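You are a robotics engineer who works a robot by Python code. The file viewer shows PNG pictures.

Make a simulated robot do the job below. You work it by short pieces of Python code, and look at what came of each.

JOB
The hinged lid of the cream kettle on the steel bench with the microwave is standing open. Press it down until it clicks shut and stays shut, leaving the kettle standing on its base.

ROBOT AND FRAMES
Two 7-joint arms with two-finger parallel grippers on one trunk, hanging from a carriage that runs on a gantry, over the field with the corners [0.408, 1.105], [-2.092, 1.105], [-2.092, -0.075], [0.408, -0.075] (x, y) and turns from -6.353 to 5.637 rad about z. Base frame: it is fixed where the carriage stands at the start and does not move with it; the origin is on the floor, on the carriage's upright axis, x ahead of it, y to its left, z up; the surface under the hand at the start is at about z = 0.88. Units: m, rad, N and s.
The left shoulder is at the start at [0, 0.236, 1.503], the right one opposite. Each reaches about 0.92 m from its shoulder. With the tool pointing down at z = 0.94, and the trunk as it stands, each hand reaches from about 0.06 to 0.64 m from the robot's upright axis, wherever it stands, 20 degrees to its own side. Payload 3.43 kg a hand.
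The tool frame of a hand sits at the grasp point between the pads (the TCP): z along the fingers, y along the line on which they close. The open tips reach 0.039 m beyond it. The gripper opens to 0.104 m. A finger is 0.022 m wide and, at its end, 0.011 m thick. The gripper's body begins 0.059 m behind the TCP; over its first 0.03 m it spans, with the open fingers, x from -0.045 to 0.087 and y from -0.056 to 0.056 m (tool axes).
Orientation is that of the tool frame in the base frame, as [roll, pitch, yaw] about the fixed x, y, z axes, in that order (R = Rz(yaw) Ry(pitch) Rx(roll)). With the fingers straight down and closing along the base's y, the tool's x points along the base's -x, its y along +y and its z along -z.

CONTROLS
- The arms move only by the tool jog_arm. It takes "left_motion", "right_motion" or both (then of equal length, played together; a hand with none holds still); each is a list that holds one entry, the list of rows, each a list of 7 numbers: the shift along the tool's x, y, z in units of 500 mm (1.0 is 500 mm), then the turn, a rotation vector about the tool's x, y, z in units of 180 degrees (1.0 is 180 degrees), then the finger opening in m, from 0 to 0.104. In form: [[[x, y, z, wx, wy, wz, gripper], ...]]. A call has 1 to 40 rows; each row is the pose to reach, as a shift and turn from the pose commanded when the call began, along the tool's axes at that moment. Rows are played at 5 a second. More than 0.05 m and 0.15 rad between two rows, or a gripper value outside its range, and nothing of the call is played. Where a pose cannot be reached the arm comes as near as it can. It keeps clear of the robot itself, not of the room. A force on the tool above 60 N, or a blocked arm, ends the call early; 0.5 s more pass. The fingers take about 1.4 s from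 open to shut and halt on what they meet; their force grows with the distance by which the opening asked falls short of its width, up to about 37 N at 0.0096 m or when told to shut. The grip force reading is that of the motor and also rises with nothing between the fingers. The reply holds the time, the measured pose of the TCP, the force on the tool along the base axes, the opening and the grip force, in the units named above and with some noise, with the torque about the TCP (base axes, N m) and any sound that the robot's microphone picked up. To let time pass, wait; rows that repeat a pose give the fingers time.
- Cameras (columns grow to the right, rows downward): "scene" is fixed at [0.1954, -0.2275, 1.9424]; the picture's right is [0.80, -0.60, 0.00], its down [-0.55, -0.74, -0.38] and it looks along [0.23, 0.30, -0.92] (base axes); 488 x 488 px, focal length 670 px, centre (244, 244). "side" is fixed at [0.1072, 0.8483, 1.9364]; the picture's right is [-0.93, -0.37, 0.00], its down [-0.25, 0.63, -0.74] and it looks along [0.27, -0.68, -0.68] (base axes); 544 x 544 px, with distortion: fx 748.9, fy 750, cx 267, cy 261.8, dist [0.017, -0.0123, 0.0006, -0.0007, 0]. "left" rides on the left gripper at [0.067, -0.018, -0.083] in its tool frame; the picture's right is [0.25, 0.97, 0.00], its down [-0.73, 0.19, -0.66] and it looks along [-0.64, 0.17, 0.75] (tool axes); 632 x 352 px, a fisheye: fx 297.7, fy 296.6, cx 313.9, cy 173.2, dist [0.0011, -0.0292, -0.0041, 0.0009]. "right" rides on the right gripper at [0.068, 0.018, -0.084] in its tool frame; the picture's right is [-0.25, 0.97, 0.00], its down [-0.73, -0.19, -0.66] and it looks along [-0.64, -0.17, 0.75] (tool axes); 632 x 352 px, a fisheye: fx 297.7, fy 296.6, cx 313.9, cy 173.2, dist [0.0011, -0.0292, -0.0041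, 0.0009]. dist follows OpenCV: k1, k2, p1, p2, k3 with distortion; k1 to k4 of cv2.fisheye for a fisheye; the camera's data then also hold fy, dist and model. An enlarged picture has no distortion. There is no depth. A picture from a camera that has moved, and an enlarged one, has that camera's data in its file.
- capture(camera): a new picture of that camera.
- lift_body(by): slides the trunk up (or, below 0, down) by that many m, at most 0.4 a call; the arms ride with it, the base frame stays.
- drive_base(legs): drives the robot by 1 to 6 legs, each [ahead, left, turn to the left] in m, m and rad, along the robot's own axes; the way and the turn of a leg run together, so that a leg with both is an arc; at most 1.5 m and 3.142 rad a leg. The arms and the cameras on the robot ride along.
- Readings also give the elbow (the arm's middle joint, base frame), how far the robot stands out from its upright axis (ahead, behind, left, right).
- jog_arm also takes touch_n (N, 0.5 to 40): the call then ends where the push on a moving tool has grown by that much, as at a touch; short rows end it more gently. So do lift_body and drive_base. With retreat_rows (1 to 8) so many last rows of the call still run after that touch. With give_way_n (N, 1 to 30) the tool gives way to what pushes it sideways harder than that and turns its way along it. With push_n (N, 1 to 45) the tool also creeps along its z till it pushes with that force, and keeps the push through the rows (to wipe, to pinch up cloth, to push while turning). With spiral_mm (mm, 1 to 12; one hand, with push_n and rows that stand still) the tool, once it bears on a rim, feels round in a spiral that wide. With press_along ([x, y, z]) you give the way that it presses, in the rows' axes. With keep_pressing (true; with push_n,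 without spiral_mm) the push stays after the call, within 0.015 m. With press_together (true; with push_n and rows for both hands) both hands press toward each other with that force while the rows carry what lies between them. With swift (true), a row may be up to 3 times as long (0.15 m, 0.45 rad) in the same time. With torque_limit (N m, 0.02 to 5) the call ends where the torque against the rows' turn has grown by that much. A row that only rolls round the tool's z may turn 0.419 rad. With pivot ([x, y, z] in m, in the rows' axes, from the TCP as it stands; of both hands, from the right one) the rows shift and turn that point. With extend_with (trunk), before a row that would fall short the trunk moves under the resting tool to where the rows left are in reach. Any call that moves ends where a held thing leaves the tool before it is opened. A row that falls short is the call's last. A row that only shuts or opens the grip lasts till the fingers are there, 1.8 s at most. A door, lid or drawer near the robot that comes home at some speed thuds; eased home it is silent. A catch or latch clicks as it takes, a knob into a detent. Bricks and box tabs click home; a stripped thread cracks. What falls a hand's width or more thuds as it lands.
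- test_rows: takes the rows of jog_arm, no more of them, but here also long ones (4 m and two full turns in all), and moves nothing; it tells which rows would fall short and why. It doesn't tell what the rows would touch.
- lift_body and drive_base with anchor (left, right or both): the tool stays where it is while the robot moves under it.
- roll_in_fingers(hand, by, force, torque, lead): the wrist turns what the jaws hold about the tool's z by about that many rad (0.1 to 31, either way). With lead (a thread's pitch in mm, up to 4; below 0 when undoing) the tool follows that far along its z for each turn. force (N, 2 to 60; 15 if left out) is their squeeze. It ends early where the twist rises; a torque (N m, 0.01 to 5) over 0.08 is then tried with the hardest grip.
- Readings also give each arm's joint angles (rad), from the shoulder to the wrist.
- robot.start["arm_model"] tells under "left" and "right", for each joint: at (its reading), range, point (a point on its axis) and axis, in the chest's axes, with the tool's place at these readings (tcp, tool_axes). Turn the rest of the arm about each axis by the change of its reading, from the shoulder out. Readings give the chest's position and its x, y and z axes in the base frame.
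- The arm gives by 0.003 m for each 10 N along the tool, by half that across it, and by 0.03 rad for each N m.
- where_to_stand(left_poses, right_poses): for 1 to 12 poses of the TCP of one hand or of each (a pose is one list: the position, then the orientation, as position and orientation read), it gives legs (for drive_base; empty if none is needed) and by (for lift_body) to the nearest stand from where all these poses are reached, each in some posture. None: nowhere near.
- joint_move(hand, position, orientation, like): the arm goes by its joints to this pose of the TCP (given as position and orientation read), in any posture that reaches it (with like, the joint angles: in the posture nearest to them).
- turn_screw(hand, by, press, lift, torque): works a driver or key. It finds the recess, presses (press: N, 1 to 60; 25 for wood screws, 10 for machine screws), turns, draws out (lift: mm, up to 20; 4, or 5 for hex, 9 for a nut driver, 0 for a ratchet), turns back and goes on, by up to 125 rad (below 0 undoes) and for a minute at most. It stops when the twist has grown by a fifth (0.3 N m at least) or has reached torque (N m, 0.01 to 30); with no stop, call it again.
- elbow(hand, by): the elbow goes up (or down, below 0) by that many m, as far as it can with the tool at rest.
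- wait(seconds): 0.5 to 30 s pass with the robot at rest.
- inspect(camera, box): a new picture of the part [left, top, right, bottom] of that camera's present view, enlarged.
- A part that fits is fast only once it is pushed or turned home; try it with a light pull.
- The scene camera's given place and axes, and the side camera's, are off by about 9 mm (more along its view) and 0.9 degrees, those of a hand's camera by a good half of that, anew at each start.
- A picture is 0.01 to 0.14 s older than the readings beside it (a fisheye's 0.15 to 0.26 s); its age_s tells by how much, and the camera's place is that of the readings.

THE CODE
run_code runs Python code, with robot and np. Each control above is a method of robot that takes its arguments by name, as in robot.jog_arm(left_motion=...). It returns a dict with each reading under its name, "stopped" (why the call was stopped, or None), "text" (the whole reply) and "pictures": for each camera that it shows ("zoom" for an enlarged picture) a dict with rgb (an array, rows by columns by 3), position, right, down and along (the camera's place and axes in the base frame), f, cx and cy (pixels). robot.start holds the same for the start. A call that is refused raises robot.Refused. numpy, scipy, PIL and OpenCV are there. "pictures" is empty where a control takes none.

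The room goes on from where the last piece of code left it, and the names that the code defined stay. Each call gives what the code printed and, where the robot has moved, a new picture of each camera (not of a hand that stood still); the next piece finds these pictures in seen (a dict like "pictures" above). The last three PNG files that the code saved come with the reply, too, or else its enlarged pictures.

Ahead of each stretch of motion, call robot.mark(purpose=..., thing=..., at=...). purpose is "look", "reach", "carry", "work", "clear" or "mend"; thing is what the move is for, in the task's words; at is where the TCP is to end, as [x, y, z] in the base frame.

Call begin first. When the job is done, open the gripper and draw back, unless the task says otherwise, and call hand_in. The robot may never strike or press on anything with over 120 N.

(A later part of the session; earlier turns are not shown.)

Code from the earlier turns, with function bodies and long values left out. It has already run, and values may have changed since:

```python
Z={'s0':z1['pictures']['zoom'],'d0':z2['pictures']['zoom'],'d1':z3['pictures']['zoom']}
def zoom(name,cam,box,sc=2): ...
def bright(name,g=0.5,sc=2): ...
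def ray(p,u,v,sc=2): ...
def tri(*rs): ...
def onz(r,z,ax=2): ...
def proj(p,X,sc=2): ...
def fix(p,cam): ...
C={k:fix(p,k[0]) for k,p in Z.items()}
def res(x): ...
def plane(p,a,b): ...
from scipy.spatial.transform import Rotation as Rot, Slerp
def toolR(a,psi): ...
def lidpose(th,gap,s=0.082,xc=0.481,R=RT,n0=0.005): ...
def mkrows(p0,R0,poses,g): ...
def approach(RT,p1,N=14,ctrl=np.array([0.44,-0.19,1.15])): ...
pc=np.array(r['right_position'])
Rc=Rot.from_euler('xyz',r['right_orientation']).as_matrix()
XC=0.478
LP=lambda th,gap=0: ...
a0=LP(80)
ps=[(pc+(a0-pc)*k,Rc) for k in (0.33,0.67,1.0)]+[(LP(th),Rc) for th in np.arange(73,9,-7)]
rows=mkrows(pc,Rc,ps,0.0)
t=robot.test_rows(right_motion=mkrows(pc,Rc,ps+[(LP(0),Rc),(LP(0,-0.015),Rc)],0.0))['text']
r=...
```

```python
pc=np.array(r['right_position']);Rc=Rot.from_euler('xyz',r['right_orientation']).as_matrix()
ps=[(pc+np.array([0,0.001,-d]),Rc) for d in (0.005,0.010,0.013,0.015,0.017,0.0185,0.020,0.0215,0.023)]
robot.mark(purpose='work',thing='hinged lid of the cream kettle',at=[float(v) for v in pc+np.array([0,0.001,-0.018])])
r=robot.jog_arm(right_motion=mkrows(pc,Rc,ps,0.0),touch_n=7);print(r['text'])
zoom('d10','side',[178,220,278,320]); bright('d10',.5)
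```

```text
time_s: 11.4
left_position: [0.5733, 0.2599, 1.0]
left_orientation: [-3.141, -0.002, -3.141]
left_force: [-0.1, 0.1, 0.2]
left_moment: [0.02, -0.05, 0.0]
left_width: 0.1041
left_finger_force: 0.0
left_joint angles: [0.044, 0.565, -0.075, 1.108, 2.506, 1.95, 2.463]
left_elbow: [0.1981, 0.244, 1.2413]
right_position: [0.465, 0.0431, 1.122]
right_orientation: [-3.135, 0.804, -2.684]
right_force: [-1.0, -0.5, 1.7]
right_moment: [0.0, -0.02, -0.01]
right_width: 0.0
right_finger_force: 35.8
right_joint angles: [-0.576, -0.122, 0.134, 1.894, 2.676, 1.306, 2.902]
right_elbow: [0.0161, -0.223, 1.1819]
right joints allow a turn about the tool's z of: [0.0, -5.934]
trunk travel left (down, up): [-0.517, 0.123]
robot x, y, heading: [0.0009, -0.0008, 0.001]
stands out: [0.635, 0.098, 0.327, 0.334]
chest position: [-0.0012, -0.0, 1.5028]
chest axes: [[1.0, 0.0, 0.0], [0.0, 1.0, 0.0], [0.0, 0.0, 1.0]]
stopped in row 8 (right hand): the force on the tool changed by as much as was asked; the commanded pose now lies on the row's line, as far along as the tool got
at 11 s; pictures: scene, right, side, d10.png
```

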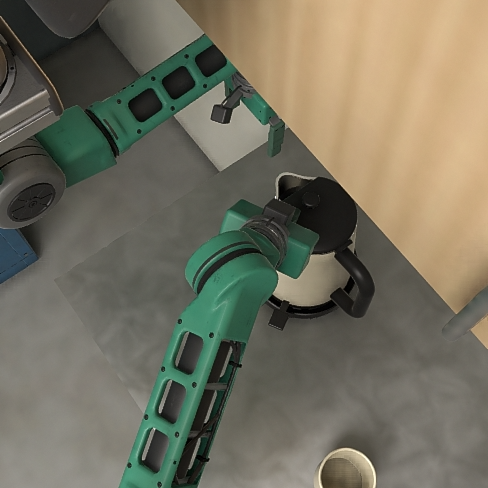

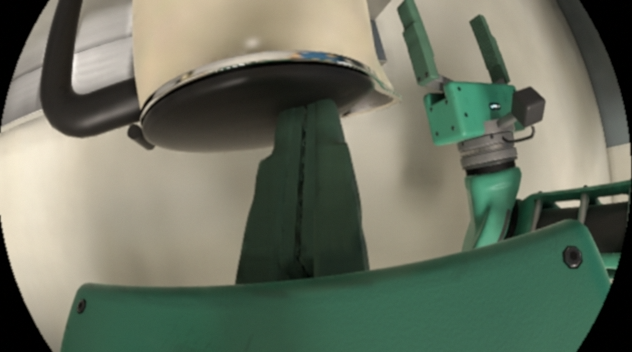

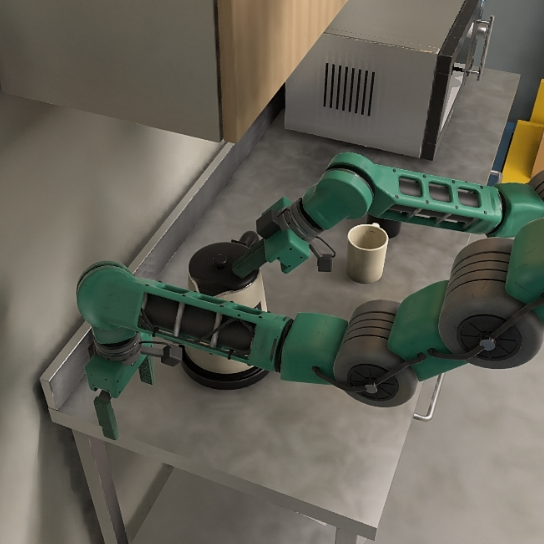

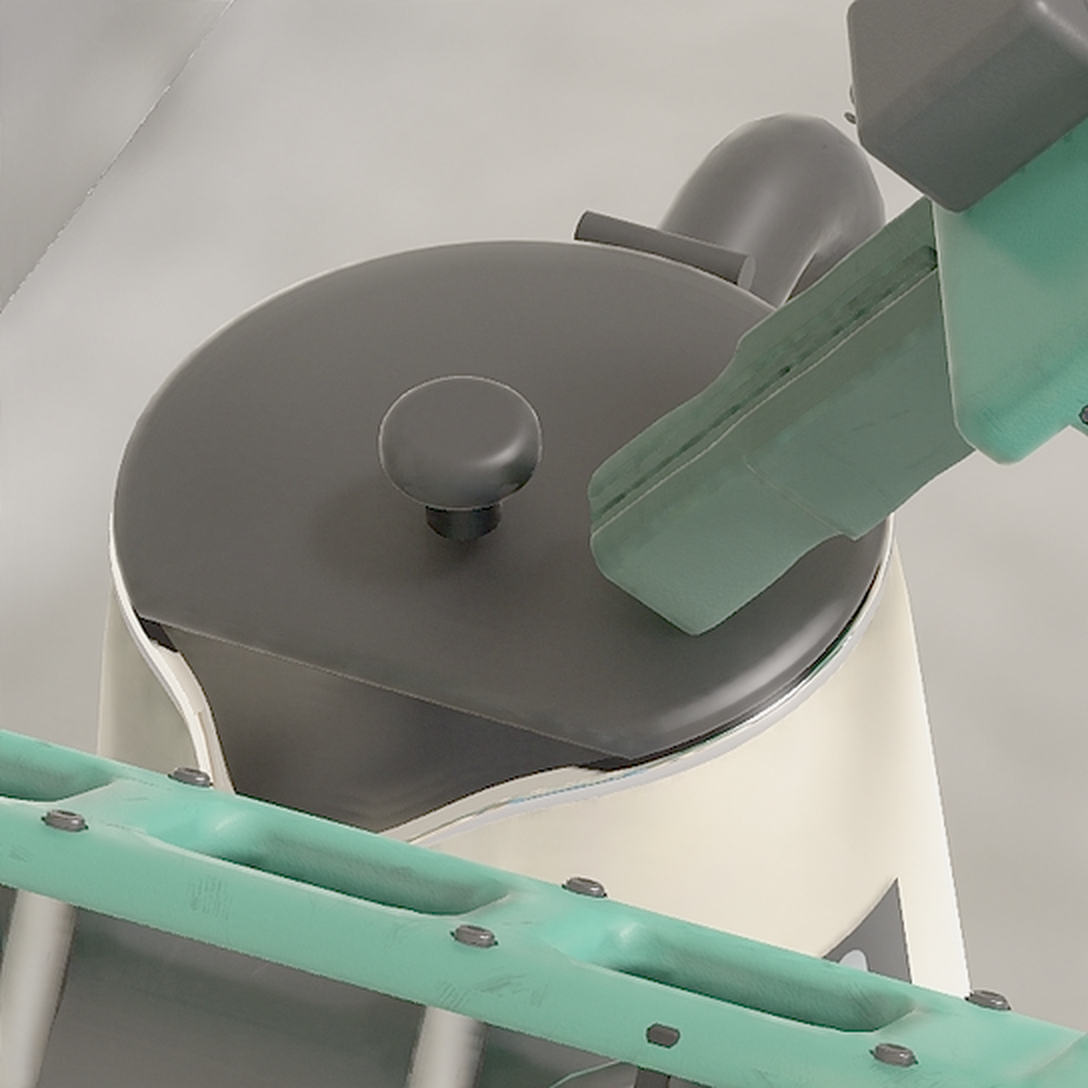

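```python
pc=np.array(r['right_position']);Rc=Rot.from_euler('xyz',r['right_orientation']).as_matrix()
for D in ([-0.075,-0.04,0.07],[-0.06,-0.05,0.07],[-0.04,-0.04,0.08]):
    D=np.array(D);ks=[0.08,0.24,0.44,0.64,0.81,0.93,0.985,1.0]
    rows=mkrows(pc,Rc,[(pc+D*k,Rc) for k in ks],[0,0,0.02,0.04,0.06,0.08,0.104,0.104])
    t=robot.test_rows(right_motion=rows)['text'];print(D,t)
    if 'every row' in t:
        robot.mark(purpose='clear',thing='hinged lid of the cream kettle',at=[float(v) for v in pc+D])
        r=robot.jog_arm(right_motion=rows);print(r['text']);break
zoom('d11','side',[160,200,340,400],1)
zoom('s7','scene',[230,160,390,340]); bright('s7',.6)
```

```text
[-0.075 -0.04   0.07 ] every row is in reach
time_s: 13.5
left_position: [0.5732, 0.2599, 1.0]
left_orientation: [-3.141, -0.002, -3.141]
left_force: [0.0, 0.1, 0.2]
left_moment: [0.01, 0.03, -0.01]
left_width: 0.1041
left_finger_force: 0.0
left_joint angles: [0.044, 0.565, -0.075, 1.107, 2.506, 1.95, 2.463]
left_elbow: [0.1981, 0.244, 1.2413]
right_position: [0.3884, 0.0018, 1.1905]
right_orientation: [-3.137, 0.804, -2.684]
right_force: [-0.3, -1.1, 0.1]
right_moment: [0.02, -0.02, 0.0]
right_width: 0.1037
right_finger_force: 0.1
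right_joint angles: [-0.597, -0.368, 0.227, 2.227, 2.587, 1.532, 2.819]
right_elbow: [-0.0358, -0.262, 1.1849]
right joints allow a turn about the tool's z of: [0.175, -5.76]
trunk travel left (down, up): [-0.517, 0.123]
robot x, y, heading: [0.0009, -0.0008, 0.001]
stands out: [0.635, 0.133, 0.327, 0.35]
chest position: [-0.0012, -0.0, 1.5029]
chest axes: [[1.0, 0.0, 0.0], [0.0, 1.0, 0.0], [0.0, 0.0, 1.0]]
at 14 s; pictures: scene, right, side, d11.png, s7.png
```

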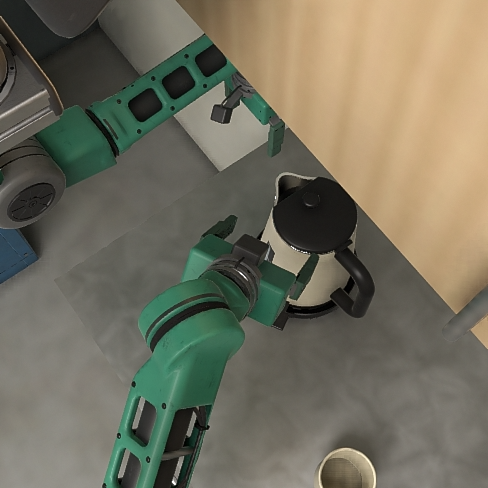

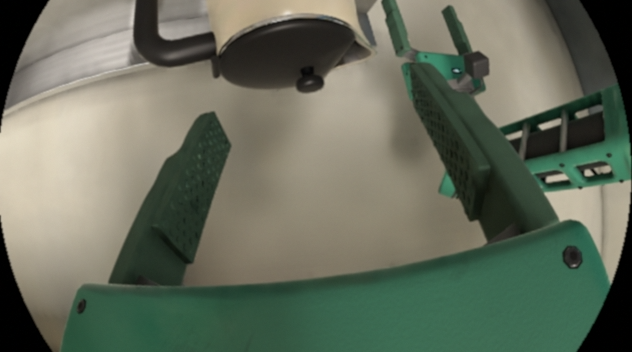

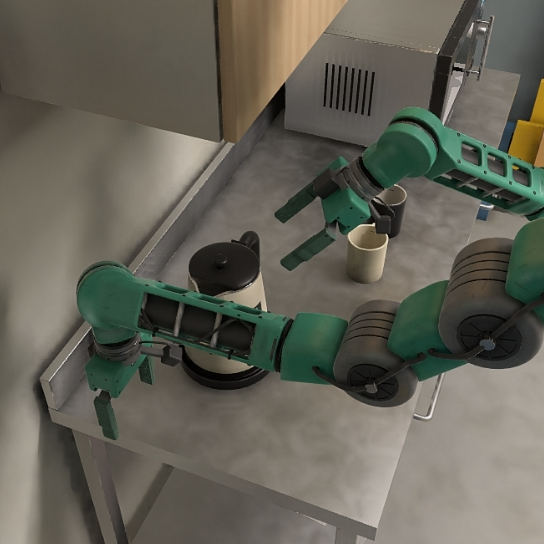

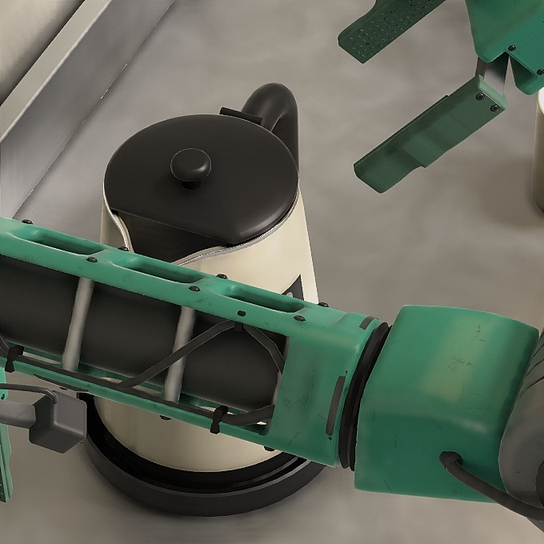

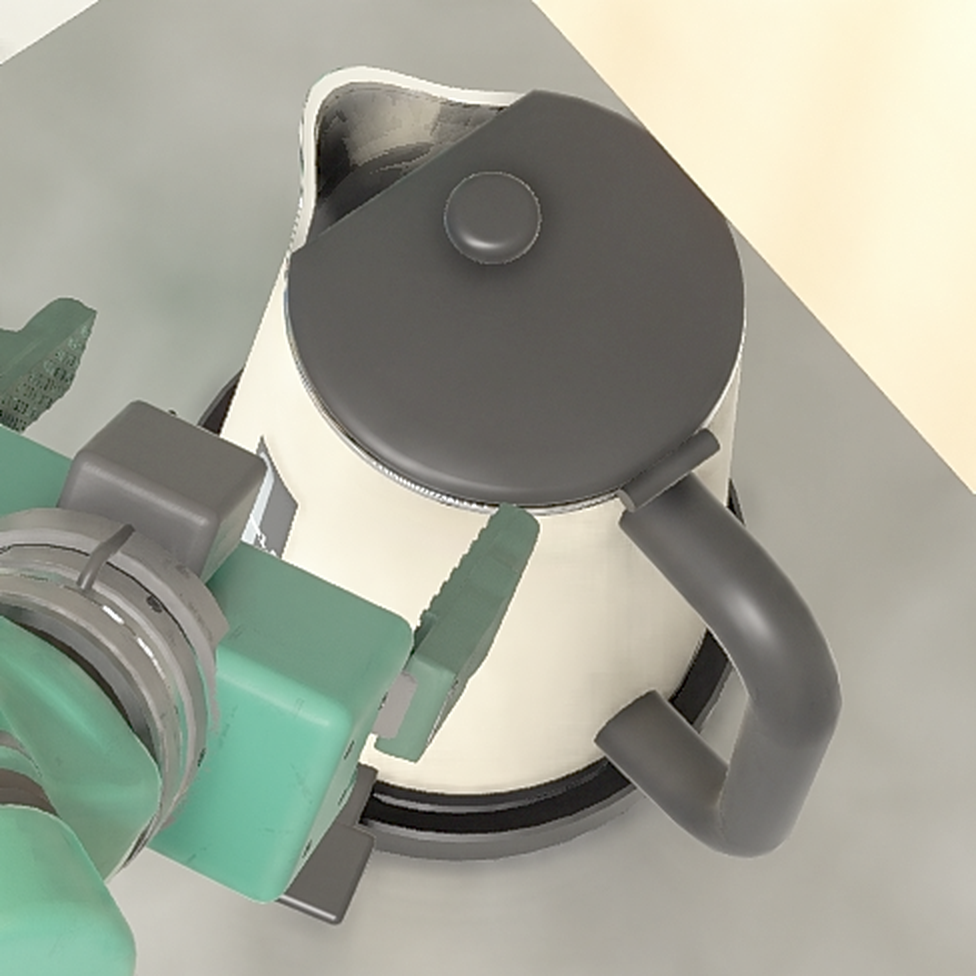

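Request:
hand_in()

```text
Handed in.
```

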